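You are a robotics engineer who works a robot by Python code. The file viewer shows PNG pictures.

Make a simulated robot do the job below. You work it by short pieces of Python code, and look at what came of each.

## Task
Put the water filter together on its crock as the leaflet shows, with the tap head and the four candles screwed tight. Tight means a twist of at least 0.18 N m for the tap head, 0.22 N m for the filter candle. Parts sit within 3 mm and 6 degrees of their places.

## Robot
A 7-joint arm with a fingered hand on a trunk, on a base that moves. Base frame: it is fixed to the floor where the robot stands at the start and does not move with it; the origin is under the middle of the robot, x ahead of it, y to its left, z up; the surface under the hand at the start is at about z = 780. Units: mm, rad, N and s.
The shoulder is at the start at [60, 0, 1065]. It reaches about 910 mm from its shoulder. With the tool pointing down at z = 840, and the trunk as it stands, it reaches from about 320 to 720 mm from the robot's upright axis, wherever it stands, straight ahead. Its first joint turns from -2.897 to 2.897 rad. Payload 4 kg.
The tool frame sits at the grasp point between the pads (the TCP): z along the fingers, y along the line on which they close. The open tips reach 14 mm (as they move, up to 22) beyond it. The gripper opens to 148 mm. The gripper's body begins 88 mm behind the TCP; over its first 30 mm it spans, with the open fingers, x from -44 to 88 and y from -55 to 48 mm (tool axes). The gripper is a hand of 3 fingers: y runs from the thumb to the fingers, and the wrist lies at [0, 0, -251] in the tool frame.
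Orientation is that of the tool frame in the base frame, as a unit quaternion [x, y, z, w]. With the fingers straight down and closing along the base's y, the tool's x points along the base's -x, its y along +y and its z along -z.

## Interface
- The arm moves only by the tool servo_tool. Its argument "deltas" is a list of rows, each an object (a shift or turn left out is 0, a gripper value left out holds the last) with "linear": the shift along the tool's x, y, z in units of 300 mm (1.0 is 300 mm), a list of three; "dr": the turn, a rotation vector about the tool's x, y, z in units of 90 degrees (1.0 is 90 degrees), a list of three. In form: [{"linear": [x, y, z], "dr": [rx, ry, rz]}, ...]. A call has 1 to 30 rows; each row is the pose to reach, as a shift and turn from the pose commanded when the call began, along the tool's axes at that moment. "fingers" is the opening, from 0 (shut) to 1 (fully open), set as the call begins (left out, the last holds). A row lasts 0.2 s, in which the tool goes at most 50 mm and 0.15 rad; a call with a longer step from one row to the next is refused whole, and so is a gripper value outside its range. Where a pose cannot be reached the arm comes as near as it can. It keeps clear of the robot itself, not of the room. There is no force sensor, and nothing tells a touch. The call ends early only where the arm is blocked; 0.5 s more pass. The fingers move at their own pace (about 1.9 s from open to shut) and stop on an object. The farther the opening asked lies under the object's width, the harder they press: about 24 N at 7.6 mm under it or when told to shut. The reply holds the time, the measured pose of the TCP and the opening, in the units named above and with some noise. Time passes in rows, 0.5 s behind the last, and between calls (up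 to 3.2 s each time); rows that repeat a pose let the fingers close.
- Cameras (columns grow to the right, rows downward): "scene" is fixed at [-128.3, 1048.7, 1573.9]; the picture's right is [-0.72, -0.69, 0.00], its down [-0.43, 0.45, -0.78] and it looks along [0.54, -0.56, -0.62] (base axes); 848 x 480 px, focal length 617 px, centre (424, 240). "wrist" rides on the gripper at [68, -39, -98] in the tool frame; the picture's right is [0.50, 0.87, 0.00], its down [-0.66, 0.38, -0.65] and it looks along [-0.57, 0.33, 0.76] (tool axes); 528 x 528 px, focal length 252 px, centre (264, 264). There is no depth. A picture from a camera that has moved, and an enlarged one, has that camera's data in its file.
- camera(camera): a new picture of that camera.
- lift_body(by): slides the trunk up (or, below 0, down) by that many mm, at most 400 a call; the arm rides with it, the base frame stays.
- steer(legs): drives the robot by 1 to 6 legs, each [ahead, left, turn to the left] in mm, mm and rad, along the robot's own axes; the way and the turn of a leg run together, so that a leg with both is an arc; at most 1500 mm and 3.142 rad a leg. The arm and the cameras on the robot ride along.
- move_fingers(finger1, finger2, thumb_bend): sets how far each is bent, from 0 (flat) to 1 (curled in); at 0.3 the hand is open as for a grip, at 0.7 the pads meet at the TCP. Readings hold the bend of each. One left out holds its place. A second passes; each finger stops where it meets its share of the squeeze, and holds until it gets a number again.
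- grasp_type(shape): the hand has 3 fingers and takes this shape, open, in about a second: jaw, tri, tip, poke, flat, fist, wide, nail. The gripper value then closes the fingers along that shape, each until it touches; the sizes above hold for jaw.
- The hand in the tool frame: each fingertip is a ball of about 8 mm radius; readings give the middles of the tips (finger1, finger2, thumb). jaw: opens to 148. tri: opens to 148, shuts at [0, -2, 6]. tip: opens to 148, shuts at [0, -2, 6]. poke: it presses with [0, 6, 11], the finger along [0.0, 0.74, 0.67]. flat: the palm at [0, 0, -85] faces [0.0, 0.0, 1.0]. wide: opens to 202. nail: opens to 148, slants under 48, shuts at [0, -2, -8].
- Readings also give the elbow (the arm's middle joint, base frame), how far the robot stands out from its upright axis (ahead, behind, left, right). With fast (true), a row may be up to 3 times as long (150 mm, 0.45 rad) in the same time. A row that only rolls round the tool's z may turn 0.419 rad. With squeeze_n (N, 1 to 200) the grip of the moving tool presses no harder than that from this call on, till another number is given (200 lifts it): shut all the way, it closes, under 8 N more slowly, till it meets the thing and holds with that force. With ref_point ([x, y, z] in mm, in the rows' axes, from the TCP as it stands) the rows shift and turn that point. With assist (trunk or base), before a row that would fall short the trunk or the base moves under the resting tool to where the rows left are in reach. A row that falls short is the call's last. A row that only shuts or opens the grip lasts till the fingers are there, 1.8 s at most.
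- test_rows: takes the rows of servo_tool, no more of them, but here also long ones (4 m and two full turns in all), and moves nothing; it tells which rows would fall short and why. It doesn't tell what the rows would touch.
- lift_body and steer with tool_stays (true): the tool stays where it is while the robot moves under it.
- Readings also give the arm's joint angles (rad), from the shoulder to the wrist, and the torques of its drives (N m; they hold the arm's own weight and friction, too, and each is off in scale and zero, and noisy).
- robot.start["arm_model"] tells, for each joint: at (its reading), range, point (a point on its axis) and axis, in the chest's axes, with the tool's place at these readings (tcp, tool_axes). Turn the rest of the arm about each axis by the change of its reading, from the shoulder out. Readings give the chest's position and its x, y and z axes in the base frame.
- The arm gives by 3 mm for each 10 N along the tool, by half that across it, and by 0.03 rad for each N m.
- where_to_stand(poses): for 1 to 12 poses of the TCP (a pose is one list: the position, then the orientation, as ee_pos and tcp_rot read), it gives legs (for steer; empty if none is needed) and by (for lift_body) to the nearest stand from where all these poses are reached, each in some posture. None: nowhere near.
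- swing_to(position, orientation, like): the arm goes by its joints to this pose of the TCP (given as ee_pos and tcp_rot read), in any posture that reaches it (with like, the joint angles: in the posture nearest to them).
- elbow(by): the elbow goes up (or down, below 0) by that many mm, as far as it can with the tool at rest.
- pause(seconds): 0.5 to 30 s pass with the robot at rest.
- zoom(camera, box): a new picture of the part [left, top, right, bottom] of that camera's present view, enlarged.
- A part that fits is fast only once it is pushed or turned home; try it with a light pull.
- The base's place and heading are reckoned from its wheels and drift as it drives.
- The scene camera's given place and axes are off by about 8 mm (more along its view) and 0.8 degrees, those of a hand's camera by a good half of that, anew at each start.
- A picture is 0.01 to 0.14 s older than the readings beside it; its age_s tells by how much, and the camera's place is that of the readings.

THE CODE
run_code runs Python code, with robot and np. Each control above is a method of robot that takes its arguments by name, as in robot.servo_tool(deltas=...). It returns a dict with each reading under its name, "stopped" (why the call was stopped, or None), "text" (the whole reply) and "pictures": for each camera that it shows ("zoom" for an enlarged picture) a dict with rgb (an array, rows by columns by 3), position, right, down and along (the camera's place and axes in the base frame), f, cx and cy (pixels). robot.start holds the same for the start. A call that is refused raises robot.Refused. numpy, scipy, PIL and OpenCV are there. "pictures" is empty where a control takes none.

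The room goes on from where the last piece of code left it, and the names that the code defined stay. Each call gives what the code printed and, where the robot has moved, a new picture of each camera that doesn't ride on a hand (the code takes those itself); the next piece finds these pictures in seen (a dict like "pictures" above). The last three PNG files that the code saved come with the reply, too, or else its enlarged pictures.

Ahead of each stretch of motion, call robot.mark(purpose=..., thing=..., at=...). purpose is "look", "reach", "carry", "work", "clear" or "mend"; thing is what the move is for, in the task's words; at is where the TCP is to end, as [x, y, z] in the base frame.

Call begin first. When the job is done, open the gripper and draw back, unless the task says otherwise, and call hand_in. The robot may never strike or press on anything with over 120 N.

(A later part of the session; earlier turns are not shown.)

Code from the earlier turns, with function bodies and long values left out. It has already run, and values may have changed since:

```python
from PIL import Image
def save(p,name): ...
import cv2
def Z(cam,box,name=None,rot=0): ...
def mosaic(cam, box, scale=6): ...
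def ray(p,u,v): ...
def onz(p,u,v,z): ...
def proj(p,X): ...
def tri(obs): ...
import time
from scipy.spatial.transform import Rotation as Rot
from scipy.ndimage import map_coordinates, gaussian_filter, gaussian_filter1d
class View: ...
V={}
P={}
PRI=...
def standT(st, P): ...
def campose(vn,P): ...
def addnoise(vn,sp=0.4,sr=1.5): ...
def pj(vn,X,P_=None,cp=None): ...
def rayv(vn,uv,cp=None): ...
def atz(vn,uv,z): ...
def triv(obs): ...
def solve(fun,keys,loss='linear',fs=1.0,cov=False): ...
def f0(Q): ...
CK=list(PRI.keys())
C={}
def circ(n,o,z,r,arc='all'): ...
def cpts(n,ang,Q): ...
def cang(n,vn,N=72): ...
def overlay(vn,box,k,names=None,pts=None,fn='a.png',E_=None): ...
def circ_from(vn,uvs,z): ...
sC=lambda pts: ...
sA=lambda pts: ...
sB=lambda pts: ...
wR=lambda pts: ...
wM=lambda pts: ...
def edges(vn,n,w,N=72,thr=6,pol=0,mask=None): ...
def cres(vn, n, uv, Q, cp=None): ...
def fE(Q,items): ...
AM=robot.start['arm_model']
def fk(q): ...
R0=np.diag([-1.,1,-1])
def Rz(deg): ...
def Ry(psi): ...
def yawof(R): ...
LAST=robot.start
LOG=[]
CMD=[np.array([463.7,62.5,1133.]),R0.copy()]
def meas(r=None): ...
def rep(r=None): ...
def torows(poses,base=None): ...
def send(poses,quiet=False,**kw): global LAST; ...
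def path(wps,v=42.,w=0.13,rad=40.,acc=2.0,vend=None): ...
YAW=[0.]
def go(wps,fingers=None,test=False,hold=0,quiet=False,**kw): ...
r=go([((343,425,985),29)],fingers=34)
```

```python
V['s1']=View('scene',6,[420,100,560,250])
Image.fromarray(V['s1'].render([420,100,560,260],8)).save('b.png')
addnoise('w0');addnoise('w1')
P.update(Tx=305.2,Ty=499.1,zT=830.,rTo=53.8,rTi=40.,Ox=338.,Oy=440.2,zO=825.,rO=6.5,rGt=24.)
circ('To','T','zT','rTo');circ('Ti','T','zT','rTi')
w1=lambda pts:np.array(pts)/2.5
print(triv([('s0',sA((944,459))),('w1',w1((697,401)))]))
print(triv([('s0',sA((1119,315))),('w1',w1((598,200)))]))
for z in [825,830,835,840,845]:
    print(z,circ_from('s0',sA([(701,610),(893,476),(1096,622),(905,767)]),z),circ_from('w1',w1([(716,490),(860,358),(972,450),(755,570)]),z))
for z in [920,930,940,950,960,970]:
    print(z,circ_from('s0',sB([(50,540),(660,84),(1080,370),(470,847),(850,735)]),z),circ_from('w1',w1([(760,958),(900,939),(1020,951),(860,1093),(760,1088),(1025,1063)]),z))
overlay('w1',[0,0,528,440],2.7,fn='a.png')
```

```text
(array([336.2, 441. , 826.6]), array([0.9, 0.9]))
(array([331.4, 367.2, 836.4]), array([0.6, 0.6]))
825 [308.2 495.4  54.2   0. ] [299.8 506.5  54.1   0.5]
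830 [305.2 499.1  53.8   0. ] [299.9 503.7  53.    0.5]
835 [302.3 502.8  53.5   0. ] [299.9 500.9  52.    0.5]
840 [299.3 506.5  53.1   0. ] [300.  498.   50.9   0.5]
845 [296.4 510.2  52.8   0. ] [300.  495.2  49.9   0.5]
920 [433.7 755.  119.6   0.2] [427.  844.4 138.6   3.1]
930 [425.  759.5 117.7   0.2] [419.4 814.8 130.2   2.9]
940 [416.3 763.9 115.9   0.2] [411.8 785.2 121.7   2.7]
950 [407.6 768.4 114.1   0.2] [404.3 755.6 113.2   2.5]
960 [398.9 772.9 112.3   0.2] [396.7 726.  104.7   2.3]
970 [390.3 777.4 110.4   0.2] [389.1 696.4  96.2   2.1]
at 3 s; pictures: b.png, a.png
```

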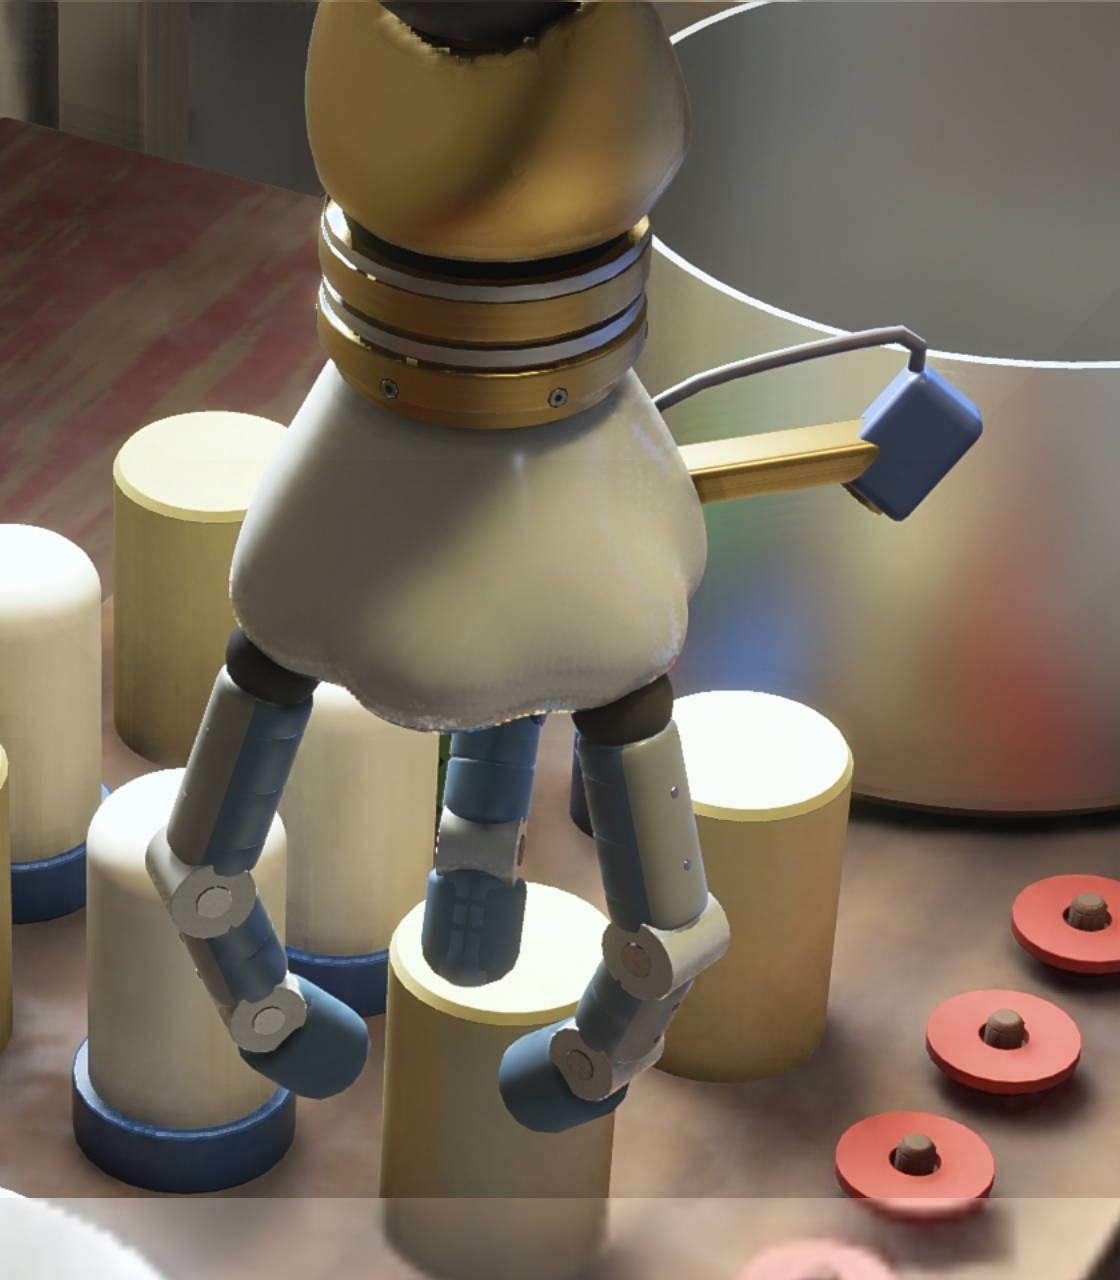

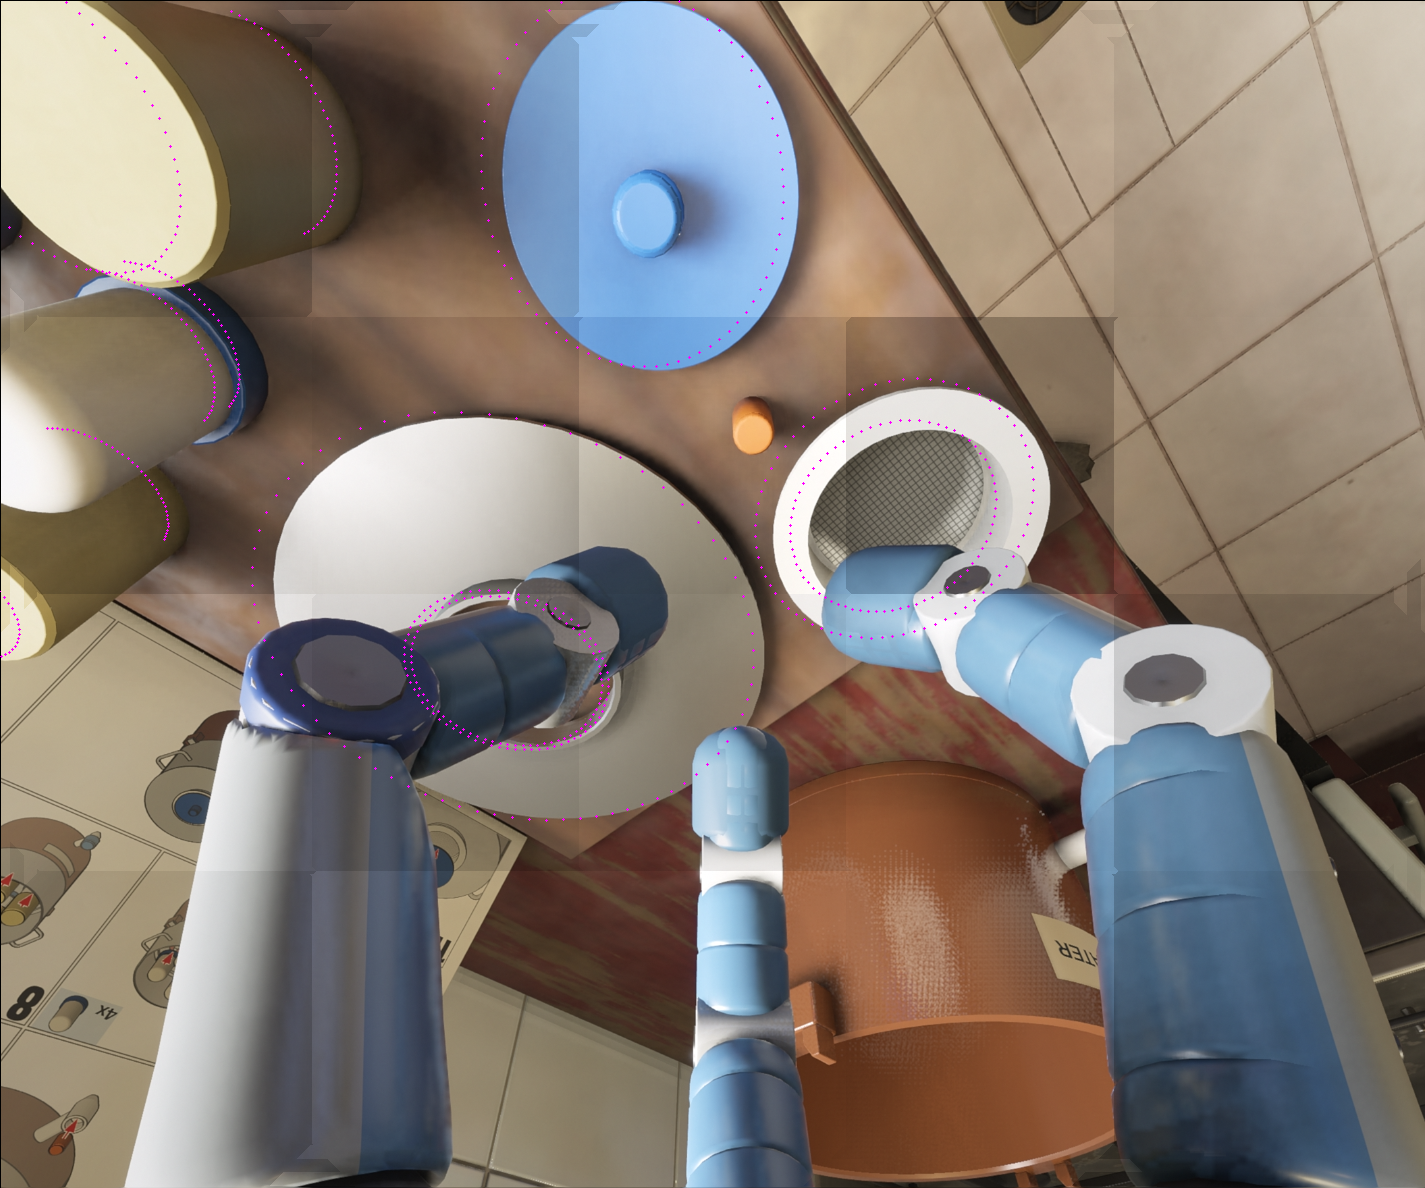

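```python
P.update(Rx=409.,Ry=767.5,zR=948.,rRo=114.4,rRi=108.,zKk=836.)
circ('Ro','R','zR','rRo'); circ('Ri','R','zR','rRi')
w1b=lambda pts:np.array(pts)/2.7
E={}
E[('w1','K')]=w1([(466,160),(739,180),(610,342),(590,2),(500,275),(700,300)])
E[('w1','To')]=w1([(716,490),(860,359),(972,450),(755,570),(780,385)])
E[('w1','L')]=w1([(253,540),(440,386),(708,610),(535,757),(620,450)])
E[('w1','St2')]=w1([(200,180),(150,262),(140,60),(60,220)])
E[('w1','Ro')]=w1([(760,958),(900,939),(1020,951),(860,1093),(760,1088),(1025,1063)])
E[('s0','Ro')]=sB([(50,540),(660,84),(1080,370),(470,847),(850,735)])
E[('s0','To')]=sA([(701,610),(893,476),(1096,622),(905,767)])
for vn in ['s0','w0']:
    for n in ['W1','W2','W3','W4','St1','St2','St3','St4']: E[(vn,n)]=edges(vn,n,0.7,48)
E[('s0','K')]=edges('s0','K',0.8); E[('s0','Po')]=sC([(686,200),(980,69),(1331,235),(1035,366)]); E[('w0','Po')]=wM([(125,200),(845,400),(570,691),(195,440)])
E[('s0','L')]=sA([(490,84),(857,325),(450,607),(105,275)]);E[('w0','L')]=wR([(664,1150),(830,1285),(1000,823),(760,955)]);E[('w0','K')]=wR([(1340,490),(1245,401),(1100,465),(1000,590)])
def keysof(items): 
    ks=[]
    for (vn,n),uv in items:
        if len(uv): ks+=list(C[n][:4])
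    return list(dict.fromkeys(ks))
def nk(vs): return [f'{v}_{k}' for v in vs for k in ['x','y','z','rx','ry','rz'] if f'{v}_{k}' in P]
def show(sd,keys=None): print(', '.join(f'{k}={P[k]:.1f}±{sd[k]:.1f}' for k in (keys or sd) if k in sd))
def stats(items=None):
    print('; '.join(f'{vn}/{n}:{len(uv)} {np.median(np.abs(cres(vn,n,uv,P))):.2f}' for (vn,n),uv in (items or E.items()) if len(uv)))
it=list(E.items())
sd=solve(lambda Q:fE(Q,it)/0.4,CK+nk(['w0','w1'])+keysof(it),loss='cauchy',fs=3)
show(sd);stats()
overlay('w1',[0,0,528,440],2.7,fn='a.png')
```

```text
sx=9.2±3.6, sy=5.3±3.5, sz=-15.7±4.1, srx=4.4±1.0, sry=4.9±2.8, srz=19.1±2.2, wx=-1.6±2.2, wy=0.1±2.6, wz=-1.3±3.6, wrx=6.5±1.8, wry=-5.8±2.8, wrz=-3.5±2.8, w0_x=-0.0±0.4, w0_y=0.1±0.4, w0_z=0.1±0.4, w0_rx=1.5±1.3, w0_ry=0.7±1.3, w0_rz=0.9±1.3, w1_x=0.1±0.4, w1_y=-0.1±0.4, w1_z=-0.1±0.4, w1_rx=-1.5±1.3, w1_ry=-1.4±1.4, w1_rz=-1.0±1.3, Kx=333.4±2.5, Ky=362.5±2.7, zK=805.8±4.0, rK=48.3±0.2, Tx=301.9±2.5, Ty=501.6±2.9, zT=826.4±4.0, rTo=54.2±0.3, Lx=493.1±3.1, Ly=482.2±3.3, zL=805.0±4.0, rL=120.0±0.5, S2x=431.1±2.8, S2y=283.0±2.8, zS=879.7±3.9, rSt=27.1±0.1, Rx=412.0±3.2, Ry=770.6±3.9, zR=942.1±3.8, rRo=117.0±0.5, W1x=384.9±2.7, W1y=89.6±2.4, zW=806.7±4.0, rW=19.7±0.1, W2x=371.8±2.6, W2y=147.6±2.4, W3x=358.8±2.6, W3y=205.6±2.5, W4x=345.7±2.5, W4y=263.6±2.5, S1x=440.3±2.8, S1y=177.8±2.6, S3x=633.1±3.4, S3y=160.0±3.2, S4x=595.6±3.3, S4y=324.5±3.3, Px=505.3±3.2, Py=-29.5±2.7, zP=943.4±3.9, rPo=117.0±0.5
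w1/K:6 0.19; w1/To:5 0.30; w1/L:5 0.29; w1/St2:4 0.60; w1/Ro:6 0.36; s0/Ro:5 0.12; s0/To:4 0.22; s0/W1:48 0.02; s0/W2:48 0.02; s0/W3:48 0.02; s0/W4:48 0.02; s0/St1:47 0.06; s0/St2:46 0.09; s0/St3:47 0.07; s0/St4:48 0.09; w0/W1:33 0.05; w0/W2:33 0.03; w0/W3:38 0.02; w0/W4:46 0.02; w0/St1:12 0.15; w0/St2:10 0.11; w0/St3:37 0.20; w0/St4:23 0.20; s0/K:72 0.05; s0/Po:4 0.06; w0/Po:4 0.14; s0/L:4 0.09; w0/L:4 0.28; w0/K:4 0.22
at 3 s; pictures: a.png
```

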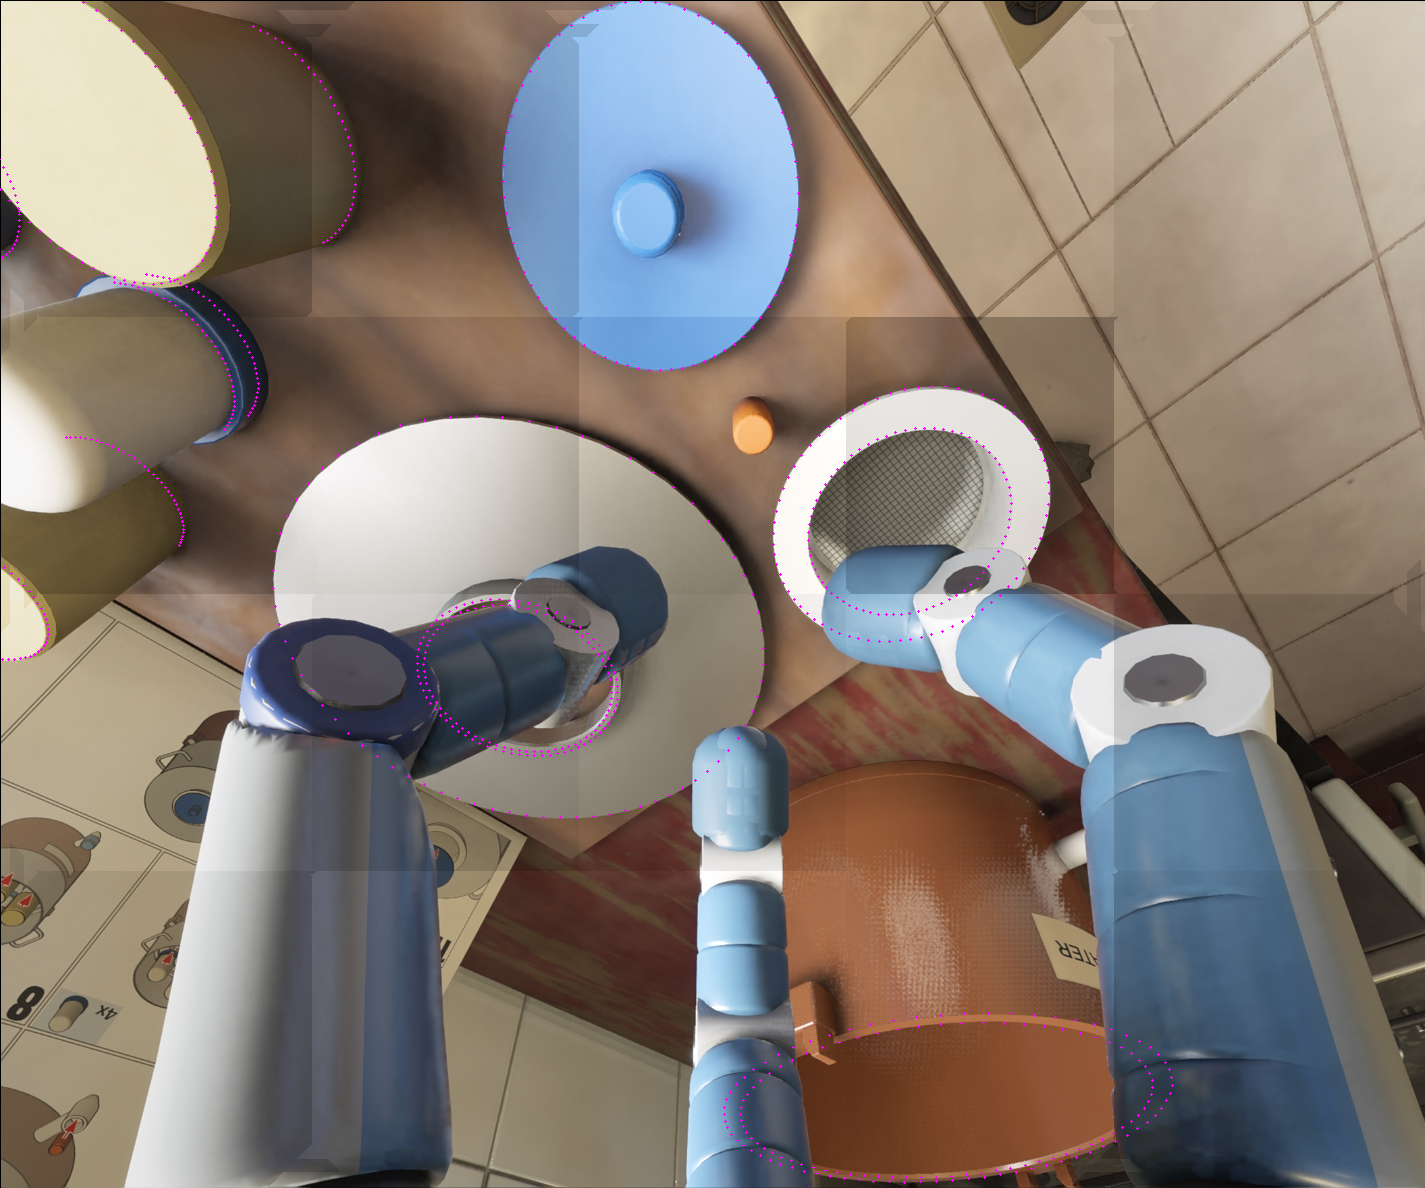

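```python
# nominal mount from readings
def mount_from(v,r):
    p,R=meas(r); return R.T@(v.pos-p),R.T@v.R
np.set_printoptions(precision=3,suppress=True)
print(mount_from(V['w0'],robot.start)); print(mount_from(V['w1'],LAST))
print(fk(LAST['joint angles'])[0]+LAST['chest position'])
np.set_printoptions(precision=1,suppress=True)
a=np.radians(-30); th=np.arcsin(0.653)
MR=np.stack([[0.5,np.sqrt(3)/2,0],[-np.cos(th)*np.cos(a),-np.cos(th)*np.sin(a),-np.sin(th)],[-np.sin(th)*np.cos(a),-np.sin(th)*np.sin(a),np.cos(th)]],1)
print(MR*100)
MP=np.array([68.2,-39.,-97.8])
def toolpose(vn):
    v=V[vn]; R=v.R@MR.T; return v.pos-R@MP,R
def camtool(Q=None):
    Q=Q or P
    return MP+MR@np.array([Q['wx'],Q['wy'],Q['wz']]),MR@Rot.from_rotvec(np.array([Q['wrx'],Q['wry'],Q['wrz']])*1e-3).as_matrix()
def spherepts(cp,c,r,N=60):
    d=c-cp[0];D=np.linalg.norm(d);d=d/D;e1=np.cross(d,[0.3,0.1,1]);e1/=np.linalg.norm(e1);e2=np.cross(d,e1)
    t=np.linspace(0,2*np.pi,N,endpoint=False)[:,None]
    return c-d*r*r/D+r*np.sqrt(1-r*r/D/D)*(e1*np.cos(t)+e2*np.sin(t))
def drawuv(vn,box,k,uvs,fn):
    im=V[vn].render(box,k).copy()
    for q in (np.concatenate(uvs)-box[:2])*k-.5:
        if abs(q).max()<5000: cv2.circle(im,(int(round(q[0])),int(round(q[1]))),1,(255,0,255),-1)
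    Image.fromarray(im).save(fn)
tips=np.array([[21.2,12.25,5.8],[-21.2,12.25,5.8],[0,-24.5,5.8]])
cp=camtool()
drawuv('w1',[180,180,380,330],6,[pj('w1',spherepts(cp,t,8),cp=cp) for t in tips],'a.png')
p,R=toolpose('w1'); cs=campose('s0',P)
drawuv('s1',[430,190,520,250],12,[pj('s1',spherepts(cs,p+R@t,8)) for t in tips],'b.png')
```

```text
(array([ 68.5, -38.2, -97.3]), array([[ 0.5  , -0.656, -0.566],
       [ 0.866,  0.379,  0.326],
       [ 0.001, -0.653,  0.757]]))
(array([ 67.228, -37.162, -97.295]), array([[ 0.499, -0.654, -0.568],
       [ 0.866,  0.378,  0.326],
       [ 0.001, -0.655,  0.756]]))
[344.118 424.608 986.578]
[[ 50.  -65.6 -56.6]
 [ 86.6  37.9  32.6]
 [  0.  -65.3  75.7]]
at 3 s; pictures: a.png, b.png
```

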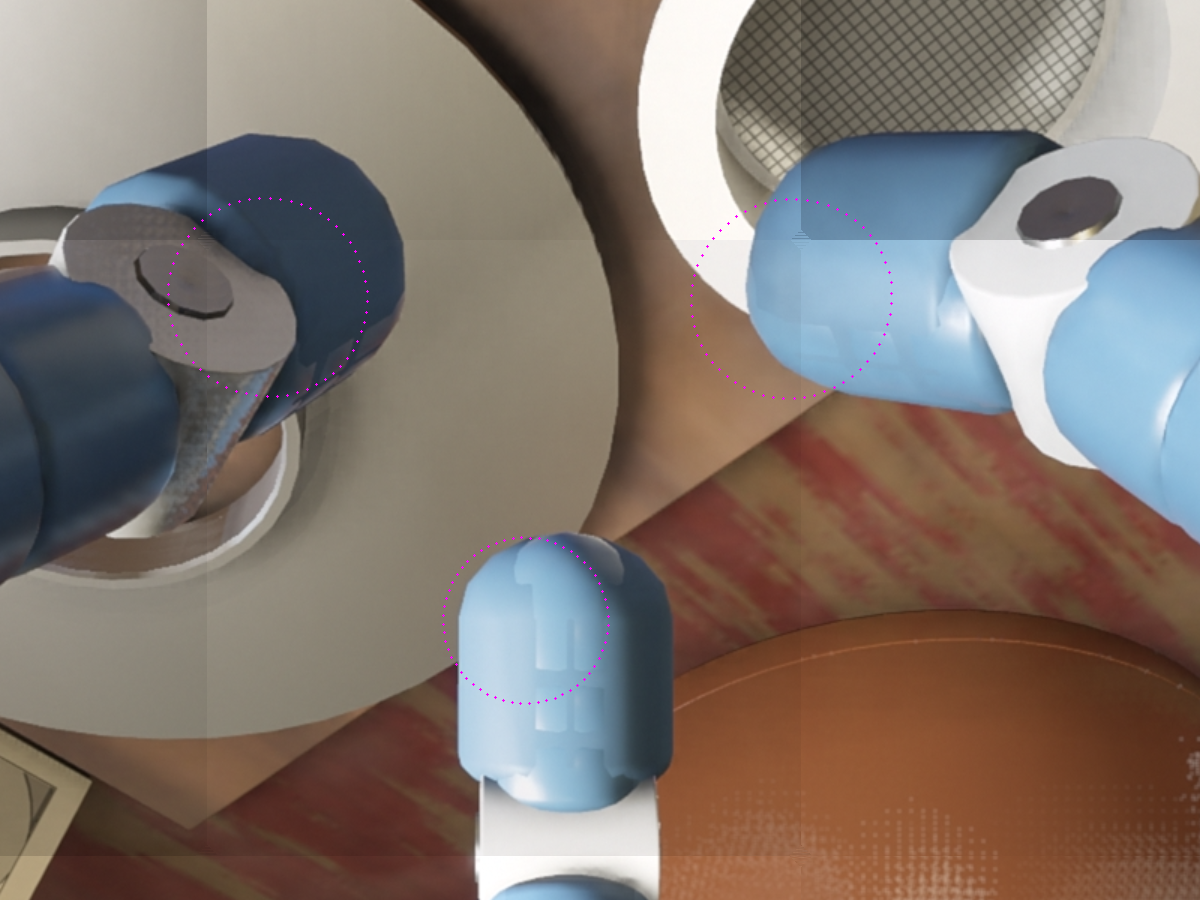

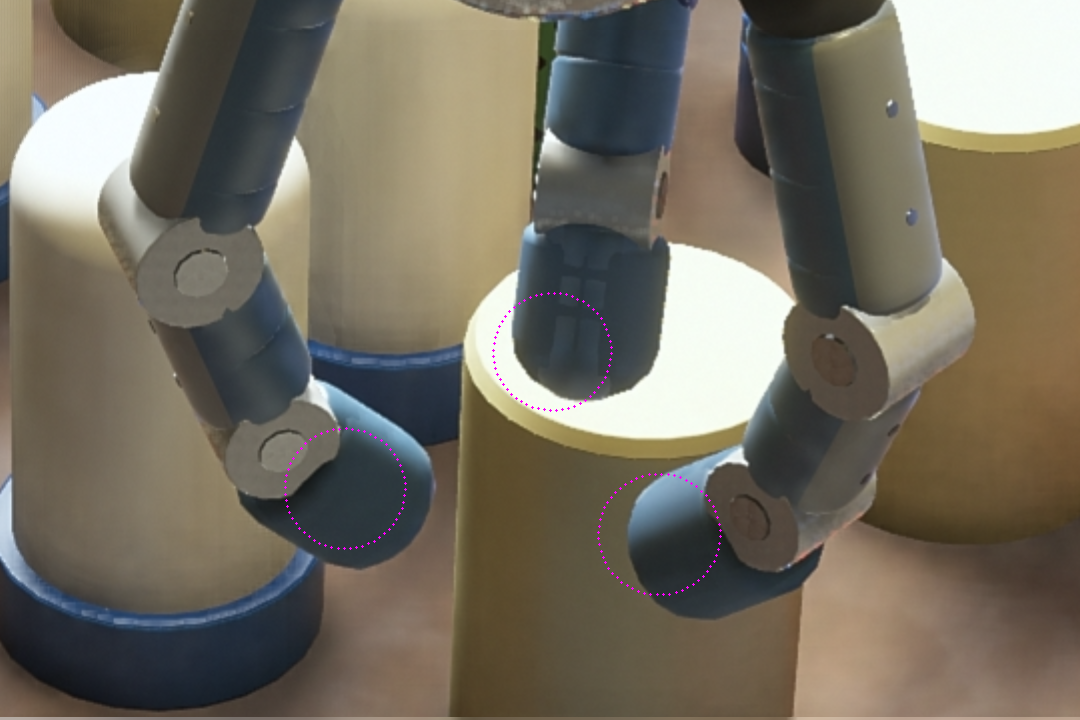

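```python
MP=np.array([67.7,-39.1,-97.6])
FA={'f1':30.,'f2':150.,'th':270.}
def fframe(f):
    a=np.radians(FA[f]); return np.array([np.cos(a),np.sin(a),0]),np.array([-np.sin(a),np.cos(a),0])
P.update(r1=50.,z1=-33.,r2=38.,z2=-3.,d1=10.,d2=9.5,d1t=11.,d2t=9.5,ea=8.,eb=10.2,ec=8.)
PRI.update(d1t=(11,1.5),d2t=(9.5,1.5),ea=(8.3,0.7),ec=(8.3,0.7))
wk=lambda p:np.array(p)/6+[180,180]; sk=lambda p:np.array(p)/12+[430,190]
# (view, finger, joint, side(+1 = +tangent), uv)
caps=[('w1','th',2,+1,wk((183,278))),('w1','f1',2,-1,wk((1070,208))),('w1','th',1,+1,w1b((349,669))),('w1','f1',1,-1,w1b((1165,677))),
      ('s1','f2',1,-1,sk((200,272))),('s1','f2',2,-1,sk((282,452))),('s1','f1',1,+1,sk((832,361))),('s1','f1',2,+1,sk((748,518)))]
sil=[('w1','th',wk([(300,140),(350,165),(385,205),(403,250),(403,290),(390,325)])),('w1','f1',wk([(820,143),(785,175),(757,230),(747,280),(755,320),(780,357),(815,383)])),
 ('w1','f2',wk([(459,615),(470,585),(510,551),(565,533),(620,546),(660,580),(672,615)])),
 ('s1','f2',sk([(400,427),(425,452),(435,485),(428,520),(400,552),(360,568)])),('s1','th',sk([(513,320),(520,355),(550,388),(590,400),(625,392),(655,360),(662,320)])),('s1','f1',sk([(665,474),(640,497),(629,535),(635,575),(660,605),(700,618)]))]
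mid=[wk(((459+672)/2,700)),wk(((479+659)/2,850)),w1b(((698+785)/2,950)),w1b(((690+803)/2,1130))]
def cam_in_tool(vn,Q,tv='w1'):
    if V[vn].cam=='wrist': return camtool(Q)
    pw,Rw=campose(tv,Q); pc,Rc=camtool(Q); Rt=Rw@Rc.T; pt=pw-Rt@pc
    ps,Rs=campose(vn,Q); return Rt.T@(ps-pt),Rt.T@Rs
def fFing(Q):
    out=[]; cps={vn:cam_in_tool(vn,Q) for vn in ['w1','s1']}
    for vn,f,j,s,uv in caps:
        er,et=fframe(f); X=er*Q[f'r{j}']+et*s*Q[f'd{j}'+('t' if f=='th' else '')]+[0,0,Q[f'z{j}']]
        out+=list((pj(vn,X,cp=cps[vn])-uv)/(0.6 if vn=='w1' else 0.15))
    for vn,f,uvs in sil:
        er,et=fframe(f); c=er*24.5+[0,0,5.8]; ax=c-(er*Q['r2']+[0,0,Q['z2']]); ax/=np.linalg.norm(ax)
        A=np.stack([ax/Q['ea'],et/Q['eb'],np.cross(ax,et)/Q['ec']])
        pos,d=rayv(vn,uvs,cps[vn]); o=A@(pos-c); dd=d@A.T; dd/=np.linalg.norm(dd,axis=1)[:,None]
        out+=list((np.linalg.norm(np.cross(o,dd),axis=1)-1)*8.5/0.5)
    er,et=fframe('f2')
    for uv,zz in zip(mid,[0,-10,-25,-50]):
        pos,d=rayv('w1',uv,cps['w1']); X=pos+d*(zz-pos[2])/d[2]; out.append(X@et/0.2)
    return np.array(out)
FK_=['r1','z1','r2','z2','d1','d2','d1t','d2t','ea','eb','ec']
for n in ['K','To','Ti','L','St2','Ro']:
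    e=edges('w1',n,1.0,72); E[('w1',n)]=e[np.abs(cres('w1',n,e,P))<0.8]
for n in ['To','Ti','L','Ro','Po']:
    e=edges('s0',n,0.7,72); E[('s0',n)]=e[np.abs(cres('s0',n,e,P))<0.5]
for n in ['L','K','Po']:
    e=edges('w0',n,0.7,72); E[('w0',n)]=e[np.abs(cres('w0',n,e,P))<0.5]
it=list(E.items())
sd=solve(lambda Q:np.r_[fE(Q,it)/0.4,fFing(Q)],CK+nk(['w0','w1'])+keysof(it)+FK_,loss='cauchy',fs=3)
show(sd);stats();print(fFing(P))
```

```text
sx=4.4±1.5, sy=3.6±0.8, sz=-16.0±2.1, srx=3.4±0.7, sry=6.2±1.3, srz=20.5±1.0, wx=-5.1±0.2, wy=1.0±0.3, wz=1.1±0.4, wrx=5.4±1.1, wry=-5.3±1.4, wrz=0.1±1.4, w0_x=-0.3±0.4, w0_y=0.2±0.4, w0_z=-0.1±0.3, w0_rx=1.0±1.2, w0_ry=0.5±1.1, w0_rz=1.3±1.1, w1_x=0.3±0.4, w1_y=-0.2±0.4, w1_z=0.1±0.3, w1_rx=-2.4±1.1, w1_ry=-1.1±1.1, w1_rz=-0.1±1.1, Kx=337.4±0.4, Ky=362.7±0.4, zK=803.8±0.6, rK=48.6±0.1, Tx=306.1±0.5, Ty=502.9±0.5, zT=825.4±0.6, rTo=54.7±0.1, Lx=497.4±0.5, Ly=483.2±0.6, zL=803.5±0.7, rL=120.2±0.2, S2x=435.1±0.4, S2y=282.9±0.4, zS=877.9±0.5, rSt=27.1±0.1, Rx=416.7±0.9, Ry=772.2±1.0, zR=941.2±0.6, rRo=117.2±0.2, W1x=388.4±0.5, W1y=89.1±0.5, zW=804.7±0.6, rW=19.8±0.0, W2x=375.5±0.5, W2y=147.3±0.4, W3x=362.5±0.4, W3y=205.5±0.4, W4x=349.5±0.4, W4y=263.7±0.4, S1x=444.1±0.4, S1y=177.4±0.4, S3x=637.5±0.6, S3y=159.1±0.5, S4x=600.3±0.5, S4y=324.3±0.5, Px=509.3±0.6, Py=-30.6±0.6, zP=941.6±0.5, rPo=117.3±0.2, rTi=40.4±0.1, r1=52.3±0.2, z1=-42.3±0.4, r2=40.6±0.2, z2=-10.8±0.5, d1=9.5±0.3, d2=8.8±0.4, d1t=10.7±0.4, d2t=3.1±0.5, ea=6.6±0.3, eb=10.1±0.2, ec=8.6±0.2
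w1/K:67 0.02; w1/To:51 0.20; w1/L:56 0.06; w1/St2:43 0.12; w1/Ro:27 0.08; s0/Ro:64 0.03; s0/To:72 0.03; s0/W1:48 0.02; s0/W2:48 0.02; s0/W3:48 0.02; s0/W4:48 0.02; s0/St1:47 0.05; s0/St2:46 0.07; s0/St3:47 0.06; s0/St4:48 0.09; w0/W1:33 0.05; w0/W2:33 0.02; w0/W3:38 0.02; w0/W4:46 0.03; w0/St1:12 0.12; w0/St2:10 0.14; w0/St3:37 0.17; w0/St4:23 0.18; s0/K:72 0.02; s0/Po:57 0.02; w0/Po:32 0.09; s0/L:58 0.04; w0/L:31 0.11; w0/K:42 0.05; w1/Ti:45 0.21; s0/Ti:41 0.07
[-27.2  -1.3  -0.4  -0.5  14.    0.2   0.9   0.2   0.8   0.8   0.6  -0.6
   0.5   0.    0.4  -0.2   2.3  -0.5  -1.6  -1.4  -1.2  -1.5   1.8  -0.2
  -1.4  -0.8  -0.6  -0.9  -0.8   0.1  -0.6  -0.3   1.5   0.6  -0.4  -0.
   0.5  -0.1  -0.    0.1   0.7   3.3   1.2  -2.7  -1.9  -0.6  -0.9   0.1
   5.9   0.3  -0.5  -1.4  -0.1   2.    4.5   0.1  -1.3   0.6  -3.2]
at 3 s; pictures: none, as the robot has not moved
```

```python
caps=[c for c in caps if c[1]!='th']
sil_all=sil; sil=[s for s in sil if s[1]!='th']
FK_=['r1','z1','r2','z2','d1','d2','ea','eb','ec']
PRI['ea']=(8,1.5)
del E[('w1','Ti')],E[('s0','Ti')]
it=list(E.items())
sd=solve(lambda Q:np.r_[fE(Q,it)/0.4,fFing(Q)],CK+nk(['w0','w1'])+keysof(it)+FK_,loss='cauchy',fs=3)
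show(sd);print(fFing(P))
V['w1'].cover([255,135,305,185],6)
Image.fromarray(V['w1'].render([255,135,305,185],16)).save('a.png')
Image.fromarray(V['s0'].render([455,295,480,320],30)).save('b.png')
Image.fromarray(V['s0'].render([340,405,400,465],16)).save('c.png')
```

```text
sx=5.0±1.5, sy=3.3±0.9, sz=-18.1±2.1, srx=3.7±0.7, sry=5.5±1.4, srz=19.9±1.0, wx=-5.4±0.2, wy=1.9±0.3, wz=0.0±0.4, wrx=6.1±1.2, wry=-4.7±1.4, wrz=-1.0±1.5, w0_x=-0.1±0.4, w0_y=0.2±0.4, w0_z=0.0±0.3, w0_rx=1.3±1.2, w0_ry=-0.2±1.1, w0_rz=0.9±1.1, w1_x=0.2±0.4, w1_y=-0.2±0.4, w1_z=-0.0±0.3, w1_rx=-1.5±1.1, w1_ry=-0.6±1.1, w1_rz=-0.4±1.1, Kx=337.4±0.4, Ky=362.6±0.4, zK=804.6±0.6, rK=48.7±0.1, Tx=306.0±0.5, Ty=502.8±0.5, zT=826.0±0.6, rTo=54.8±0.1, Lx=497.4±0.5, Ly=483.4±0.6, zL=804.2±0.7, rL=120.4±0.2, S2x=435.2±0.4, S2y=282.8±0.4, zS=878.8±0.5, rSt=27.1±0.1, Rx=416.2±0.9, Ry=772.9±1.0, zR=942.2±0.6, rRo=117.3±0.2, W1x=388.7±0.5, W1y=88.7±0.5, zW=805.5±0.6, rW=19.8±0.0, W2x=375.6±0.5, W2y=147.0±0.4, W3x=362.6±0.4, W3y=205.2±0.4, W4x=349.5±0.4, W4y=263.4±0.4, S1x=444.4±0.4, S1y=177.2±0.4, S3x=638.0±0.7, S3y=159.1±0.6, S4x=600.6±0.6, S4y=324.4±0.6, Px=509.8±0.7, Py=-31.0±0.6, zP=942.7±0.5, rPo=117.4±0.2, r1=52.2±0.2, z1=-43.1±0.4, r2=40.5±0.2, z2=-11.4±0.5, d1=9.2±0.3, d2=8.6±0.4, ea=6.1±0.4, eb=9.9±0.3, ec=9.1±0.2
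[ 0.  -0.1  0.4  0.6  0.8  0.8  0.3 -0.2  0.2  0.2  0.3  0.5  1.1 -0.3
 -1.2 -0.6 -0.5 -0.8 -0.4  1.2 -0.5 -0.7  1.1 -0.1 -0.9  0.4  1.4 -0.1
 -0.2 -0.  -0.1  1.3  0.7 -0.6 -1.6 -0.7  0.5  1.9  0.9 -0.7  1.2 -3.2]
at 3 s; pictures: a.png, b.png, c.png
```

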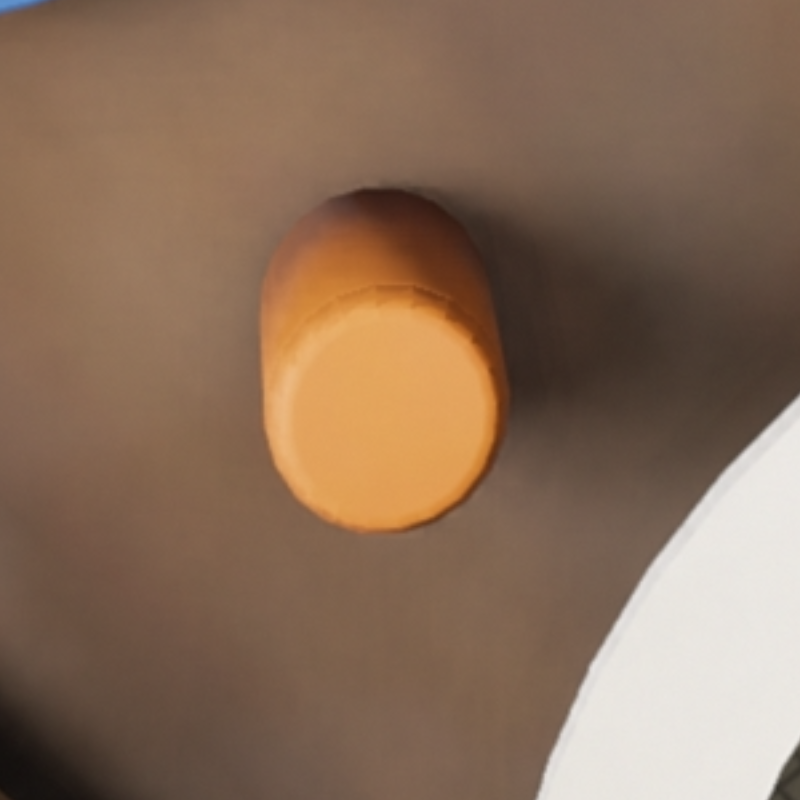

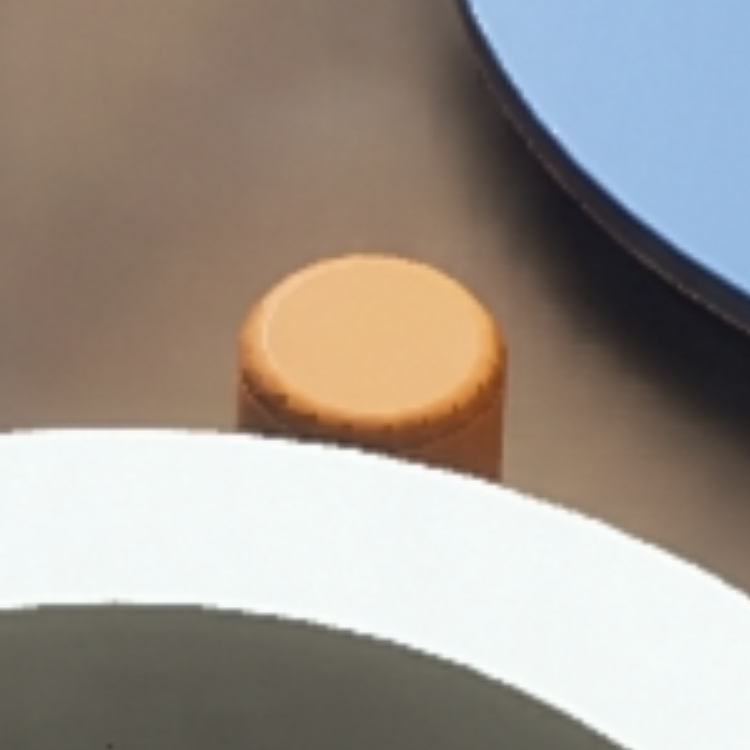

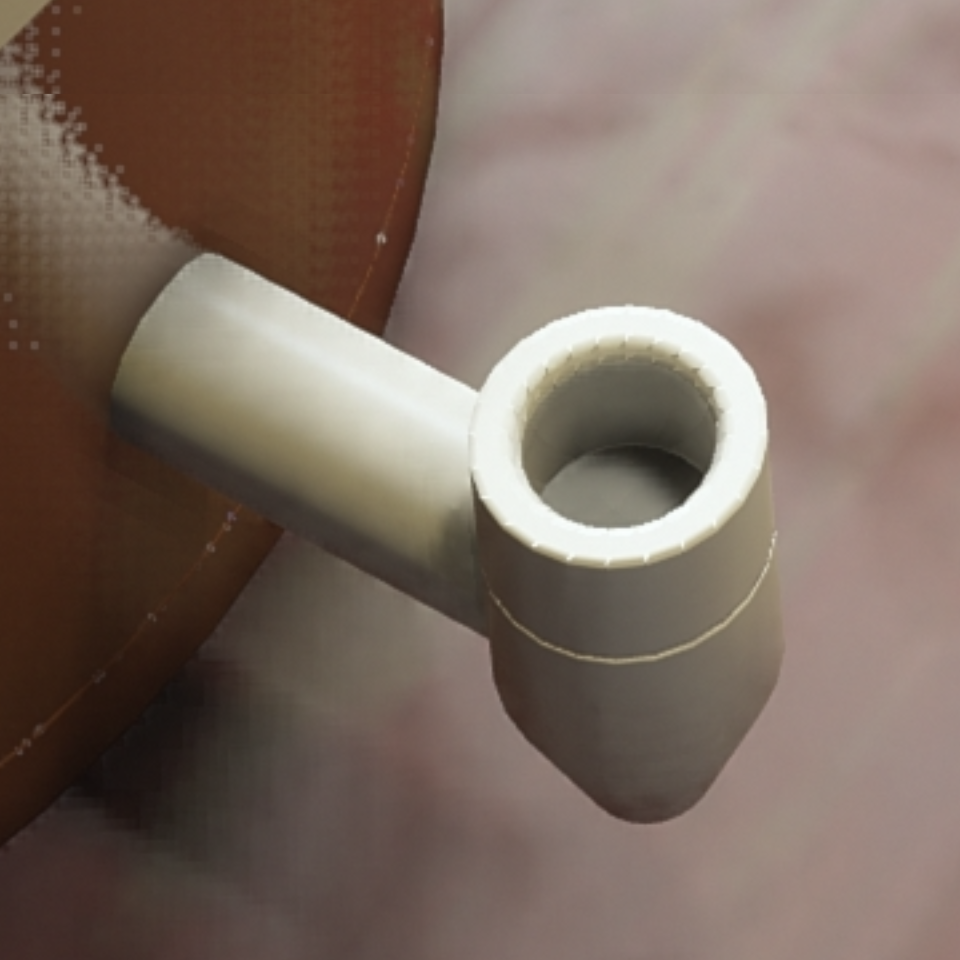

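```python
X,e=triv([('w1',np.array((391,415))/16+[255,135]),('s0',np.array((372,336))/30+[455,295])]); print(X,e)
P['Ox'],P['Oy'],P['zO']=X
print('plug r',circ_from('w1',np.array([(263,405),(509,400),(380,533),(390,285)])/16+[255,135],X[2]-1.5))
for z in [790,793,796,799]: print(z,circ_from('w1',np.array([(263,300),(300,222),(380,187),(450,212),(492,280)])/16+[255,135],z))
P['zb']=794.5;P['zCb']=811.;P['rCb']=28.;P['rS']=28.7
for i in '1234':
    P['C'+i+'x']+=4
for w in (1.6,0.7):
  for vn,ns in [('s0',['Sb1','Sb2','Sb4','Cb1']),('w0',['Sb1','Sb2','Cb1','Cb2','Cb3']),('w1',['Sb2','Cb1'])]:
    for n in ns: E[(vn,n)]=edges(vn,n,w,48,thr=2)
  it2=[(k,v) for k,v in E.items() if k[1][:2] in('Sb','Cb')]
  sd=solve(lambda Q:fE(Q,it2)/0.3,['zb','rS','rCb','C1x','C1y','C2x','C2y','C3x','C3y'],loss='cauchy',fs=1); show(sd)
stats(it2)
tk=lambda p:np.array(p)/16+[340,405]
for z in [840,850,860,870]:
    o=circ_from('s0',tk([(470,450),(630,306),(768,420),(610,562),(505,355),(735,500)]),z); i_=circ_from('s0',tk([(523,450),(560,510),(615,528),(680,505),(718,430)]),z)
    print(z,o,i_,np.hypot(o[0]-P['Rx'],o[1]-P['Ry']),np.degrees(np.arctan2(o[1]-P['Ry'],o[0]-P['Rx'])))
print(atz('s0',sB([(107,748),(205,805),(862,50),(947,88)]),955))
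print(np.hypot(P['Ox']-P['Tx'],P['Oy']-P['Ty']),np.degrees(np.arctan2(P['Ty']-P['Oy'],P['Tx']-P['Ox'])))
```

```text
[341.7 439.7 817.6] [0.2 0.2]
plug r [342.  439.7   7.9   0.1]
790 [342.4 441.4   8.1   0. ]
793 [342.1 440.5   8.    0. ]
796 [341.7 439.7   7.9   0. ]
799 [341.3 438.8   7.9   0. ]
zb=793.3±0.1, rS=28.3±0.1, rCb=28.3±0.1, C1x=518.2±0.1, C1y=306.2±0.1, C2x=536.7±0.4, C2y=228.6±0.5, C3x=630.6±0.3, C3y=251.6±0.4
zb=793.3±0.1, rS=28.4±0.1, rCb=28.4±0.1, C1x=518.2±0.1, C1y=306.2±0.1, C2x=537.0±0.3, C2y=228.5±0.4, C3x=630.7±0.2, C3y=251.3±0.2
s0/Sb1:22 0.02; s0/Sb2:24 0.04; s0/Sb4:24 0.02; s0/Cb1:24 0.03; w0/Sb1:24 0.08; w0/Sb2:24 0.12; w0/Cb1:24 0.08; w0/Cb2:12 0.25; w0/Cb3:24 0.04; w1/Sb2:19 0.39; w1/Cb1:20 0.05
840 [258.8 733.   12.9   0.1] [257.8 733.5   8.5   0.1] 162.31140866291554 -165.78057793261024
850 [253.4 737.4  12.8   0.1] [252.4 737.9   8.4   0.1] 166.58052900195293 -167.6924439597964
860 [248.  741.7  12.6   0.1] [247.  742.2   8.3   0.1] 171.02575153897553 -169.50686046718866
870 [242.6 746.1  12.4   0.1] [241.6 746.6   8.1   0.1] 175.63370554321182 -171.22772256039198
[[403.  899.3 955. ]
 [375.2 893.3 955. ]
 [455.9 651.9 955. ]
 [428.9 646.7 955. ]]
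72.59251439865525 119.49671665697343
at 3 s; pictures: none, as the robot has not moved
```

```python
def now():
    b=robot.camera(camera='wrist')['pictures']['wrist']; R=np.stack([b['right'],b['down'],b['along']],1)
    U,_,Vt=np.linalg.svd(R); R=U@Vt@MR.T; return b['position']-R@MP,R
def st():
    p,R=now(); print('   tool',p,'yaw %.2f'%yawof(R),'tilt',R[:2,2]*1e3,'cmd-tool',CMD[0]-p); return p,R
p,R=st()
off=CMD[0]-p
r=go([(np.array([342,439.2,900])+off,29.5),(np.array([342,439.2,850])+off,29.5)],fingers=27,v=35)
p,R=st()
V['w2']=View('wrist',4,[130,0,528,330]); addnoise('w2')
overlay('w2',[130,0,528,330],3.5,pts=[[P['Ox'],P['Oy'],P['zO']]])
```

```text
tool [342.8 425.9 986.3] yaw 28.81 tilt [ 3.1 -0.5] cmd-tool [ 0.2 -0.9 -1.3]
t 4.8 pos [340.7 438.2 847.7] yaw 29.3 tilt(mrad) [ 0.5 -1.9] cmd-pos [1.5 0.1 1. ] w 27.6 stop None
   q [-0.66, 0.81, 0.5, 1.56, -0.46, 0.9, -0.76] tq [0.78, -18.19, 2.79, -4.86, -0.12, -0.02, 0.02]
   tool [340.9 438.5 849.9] yaw 29.31 tilt [ 2.2 -1.2] cmd-tool [ 1.3 -0.3 -1.2]
at 5 s; pictures: scene, a.png
```

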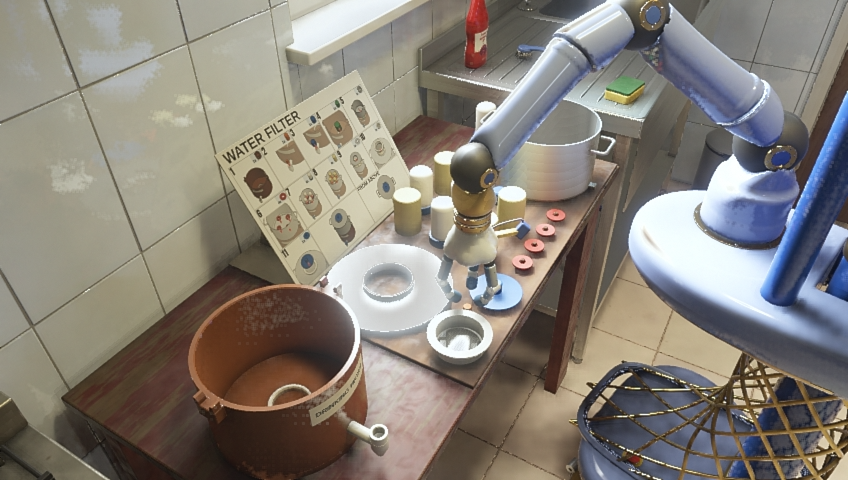

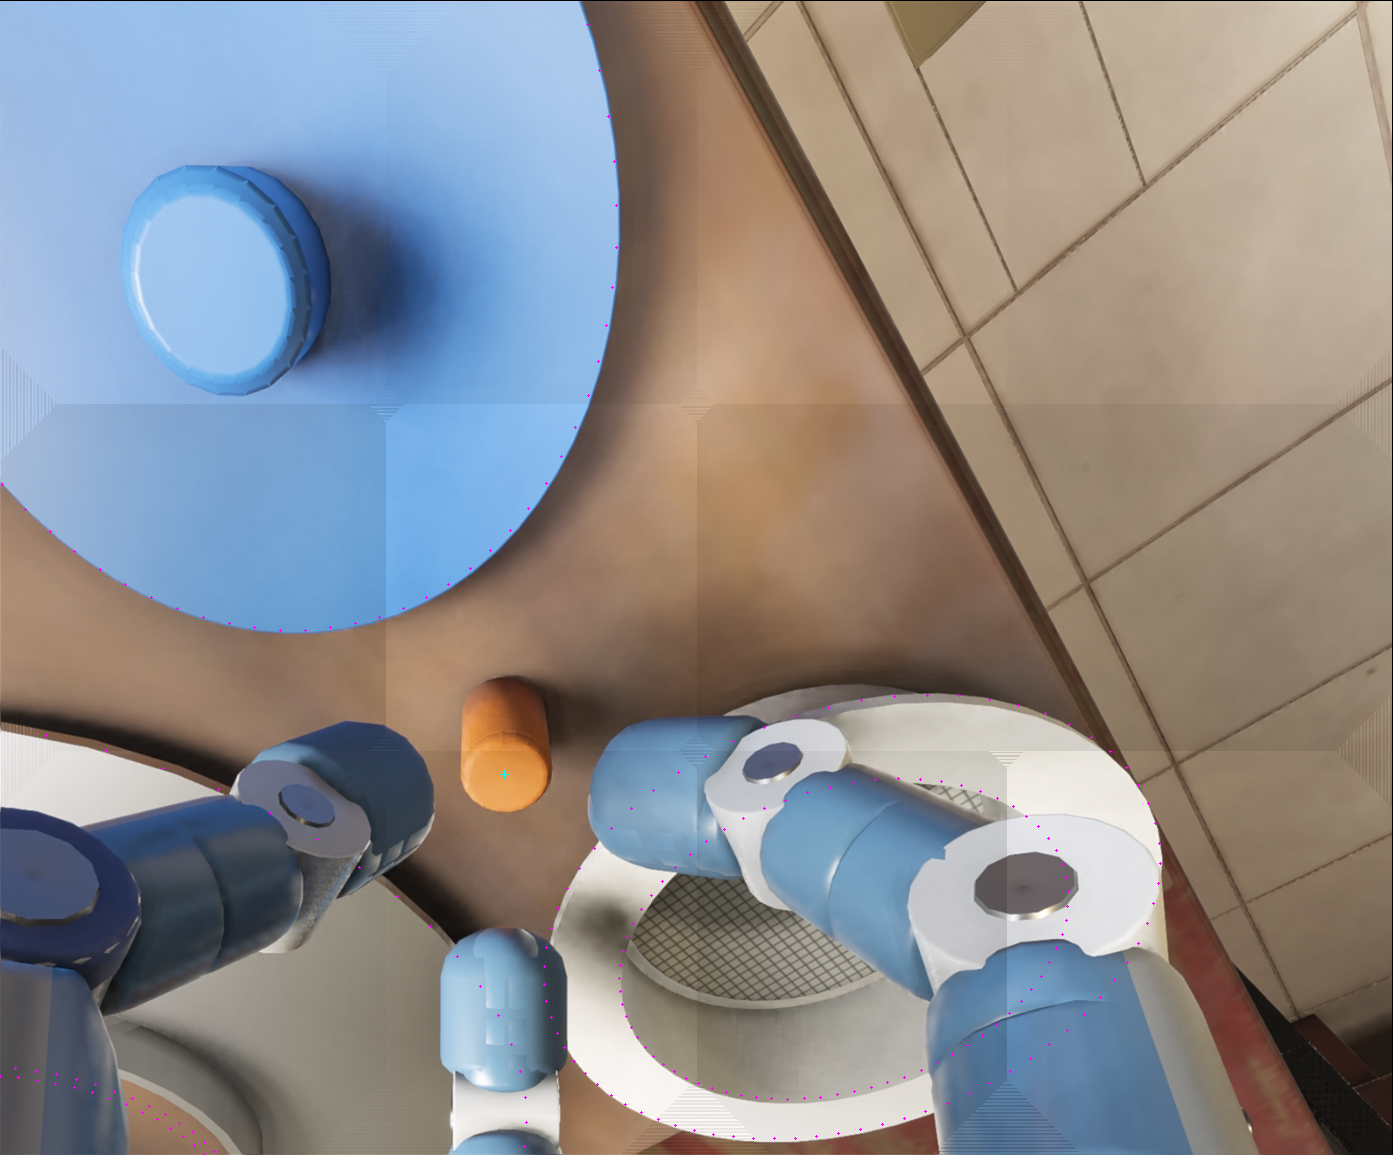

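```python
def addE(vn,names,w=1.5,tol=None,N=72,thr=6):
    for n in names:
        e=edges(vn,n,w,N,thr=thr)
        if len(e): 
            rr=cres(vn,n,e,P); E[(vn,n)]=e[np.abs(rr)<(tol or w)]
PT={}  # point obs: (view,(xk,yk,zk)) -> uv
PT[('w1',('Ox','Oy','zO'))]=np.array((391,415))/16+[255,135]; PT[('s0',('Ox','Oy','zO'))]=np.array((372,336))/30+[455,295]
PT[('w2',('Ox','Oy','zO'))]=np.array((506.5,776.5))/3.5+[130,0]
def fP(Q,items): 
    return np.concatenate([(pj(vn,[Q[k] for k in ks],Q)-uv)/0.15 for (vn,ks),uv in items]) if items else np.zeros(0)
addE('w2',['K','To'],2.0)
def fullBA(extra=[]):
    it=[(k,v) for k,v in E.items() if len(v)]; pt=list(PT.items())
    vs=list(dict.fromkeys([k[0] for k,_ in it+pt]))
    return solve(lambda Q:np.r_[fE(Q,it)/0.4,fFing(Q),fP(Q,pt)],CK+nk(vs)+keysof(it)+FK_+[k for (_,ks),_ in pt for k in ks]+extra,loss='cauchy',fs=2)
t0=time.time(); sd=fullBA(); print(time.time()-t0); show(sd,CK+nk(['w0','w1','w2'])+['Ox','Oy','zO','zb','zT','zW','Rx','Ry','zR'])
print(fP(P,list(PT.items())))
```

```text
4.005913972854614
sx=5.4±1.3, sy=3.5±0.8, sz=-19.2±1.6, srx=3.7±0.6, sry=5.1±1.3, srz=19.5±0.9, wx=-5.4±0.2, wy=2.0±0.3, wz=0.1±0.4, wrx=7.6±1.0, wry=-4.8±1.3, wrz=-1.9±1.3, w0_x=-0.1±0.4, w0_y=0.2±0.4, w0_z=0.1±0.3, w0_rx=2.1±1.1, w0_ry=-1.0±1.1, w0_rz=0.7±1.0, w1_x=0.1±0.3, w1_y=-0.2±0.3, w1_z=-0.2±0.3, w1_rx=-0.2±1.0, w1_ry=-0.8±1.0, w1_rz=-0.3±0.9, w2_x=0.1±0.3, w2_y=0.0±0.3, w2_z=0.0±0.3, w2_rx=-2.6±1.1, w2_ry=0.9±1.2, w2_rz=0.1±1.0, Ox=341.6±0.3, Oy=439.7±0.4, zO=817.4±0.6, zb=793.2±0.6, zT=825.6±0.5, zW=805.4±0.5, Rx=416.1±0.7, Ry=773.3±0.7, zR=941.9±0.6
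[-0.4  0.5  0.8  0.2  0.1 -0.1]
at 5 s; pictures: none, as the robot has not moved
```

```python
p,R=now(); off=CMD[0]-p
r=go([(np.array([341.8,439.4,818.3])+off,29.7)],v=12,quiet=True)
p,R=st()
def snap(fn='a.png',box=[170,150,380,360],vn=None):
    v=View('wrist',1,stand=STAND[0]); v.cover(box,min(6,528/max(box[2]-box[0],box[3]-box[1])))
    Image.fromarray(v.render(box,900/(box[2]-box[0]))).save(fn); V[vn or 'tmp']=v; return v
STAND=[0]
snap('a.png')
def grip(w=0,n=None,rows=1,quiet=False):
    kw={'fingers':w/148}
    if n: kw['squeeze_n']=n
    r=send([(CMD[0].copy(),CMD[1].copy())]*rows,quiet=quiet,**kw); print('   tips',np.array(r['fingertips']).ravel(),'bend',r['bend']); return r
r=grip(0,10)
p,R=st()
snap('b.png',vn='g1')
```

```text
tool [341.1 440.1 818.5] yaw 29.79 tilt [ 2.  -2.8] cmd-tool [ 2.  -0.9 -1.4]
t 7.3 pos [340.8 439.3 818.7] yaw 29.9 tilt(mrad) [-1.4 -2.4] cmd-pos [ 2.3 -0.2 -1.6] w 12.6 stop None
   q [-0.68, 0.86, 0.48, 1.56, -0.49, 0.85, -0.75] tq [0.37, -18.18, 3.36, -4.85, -0.12, 0.02, -0.03]
   tips [ 10.4   6.2   5.8 -12.    7.3   6.3   0.1 -12.5   5.3] bend [0.67, 0.67, 0.66]
   tool [341.  440.  818.6] yaw 29.79 tilt [ 2.1 -2.6] cmd-tool [ 2.1 -0.9 -1.5]
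at 7 s; pictures: scene, a.png, b.png
```

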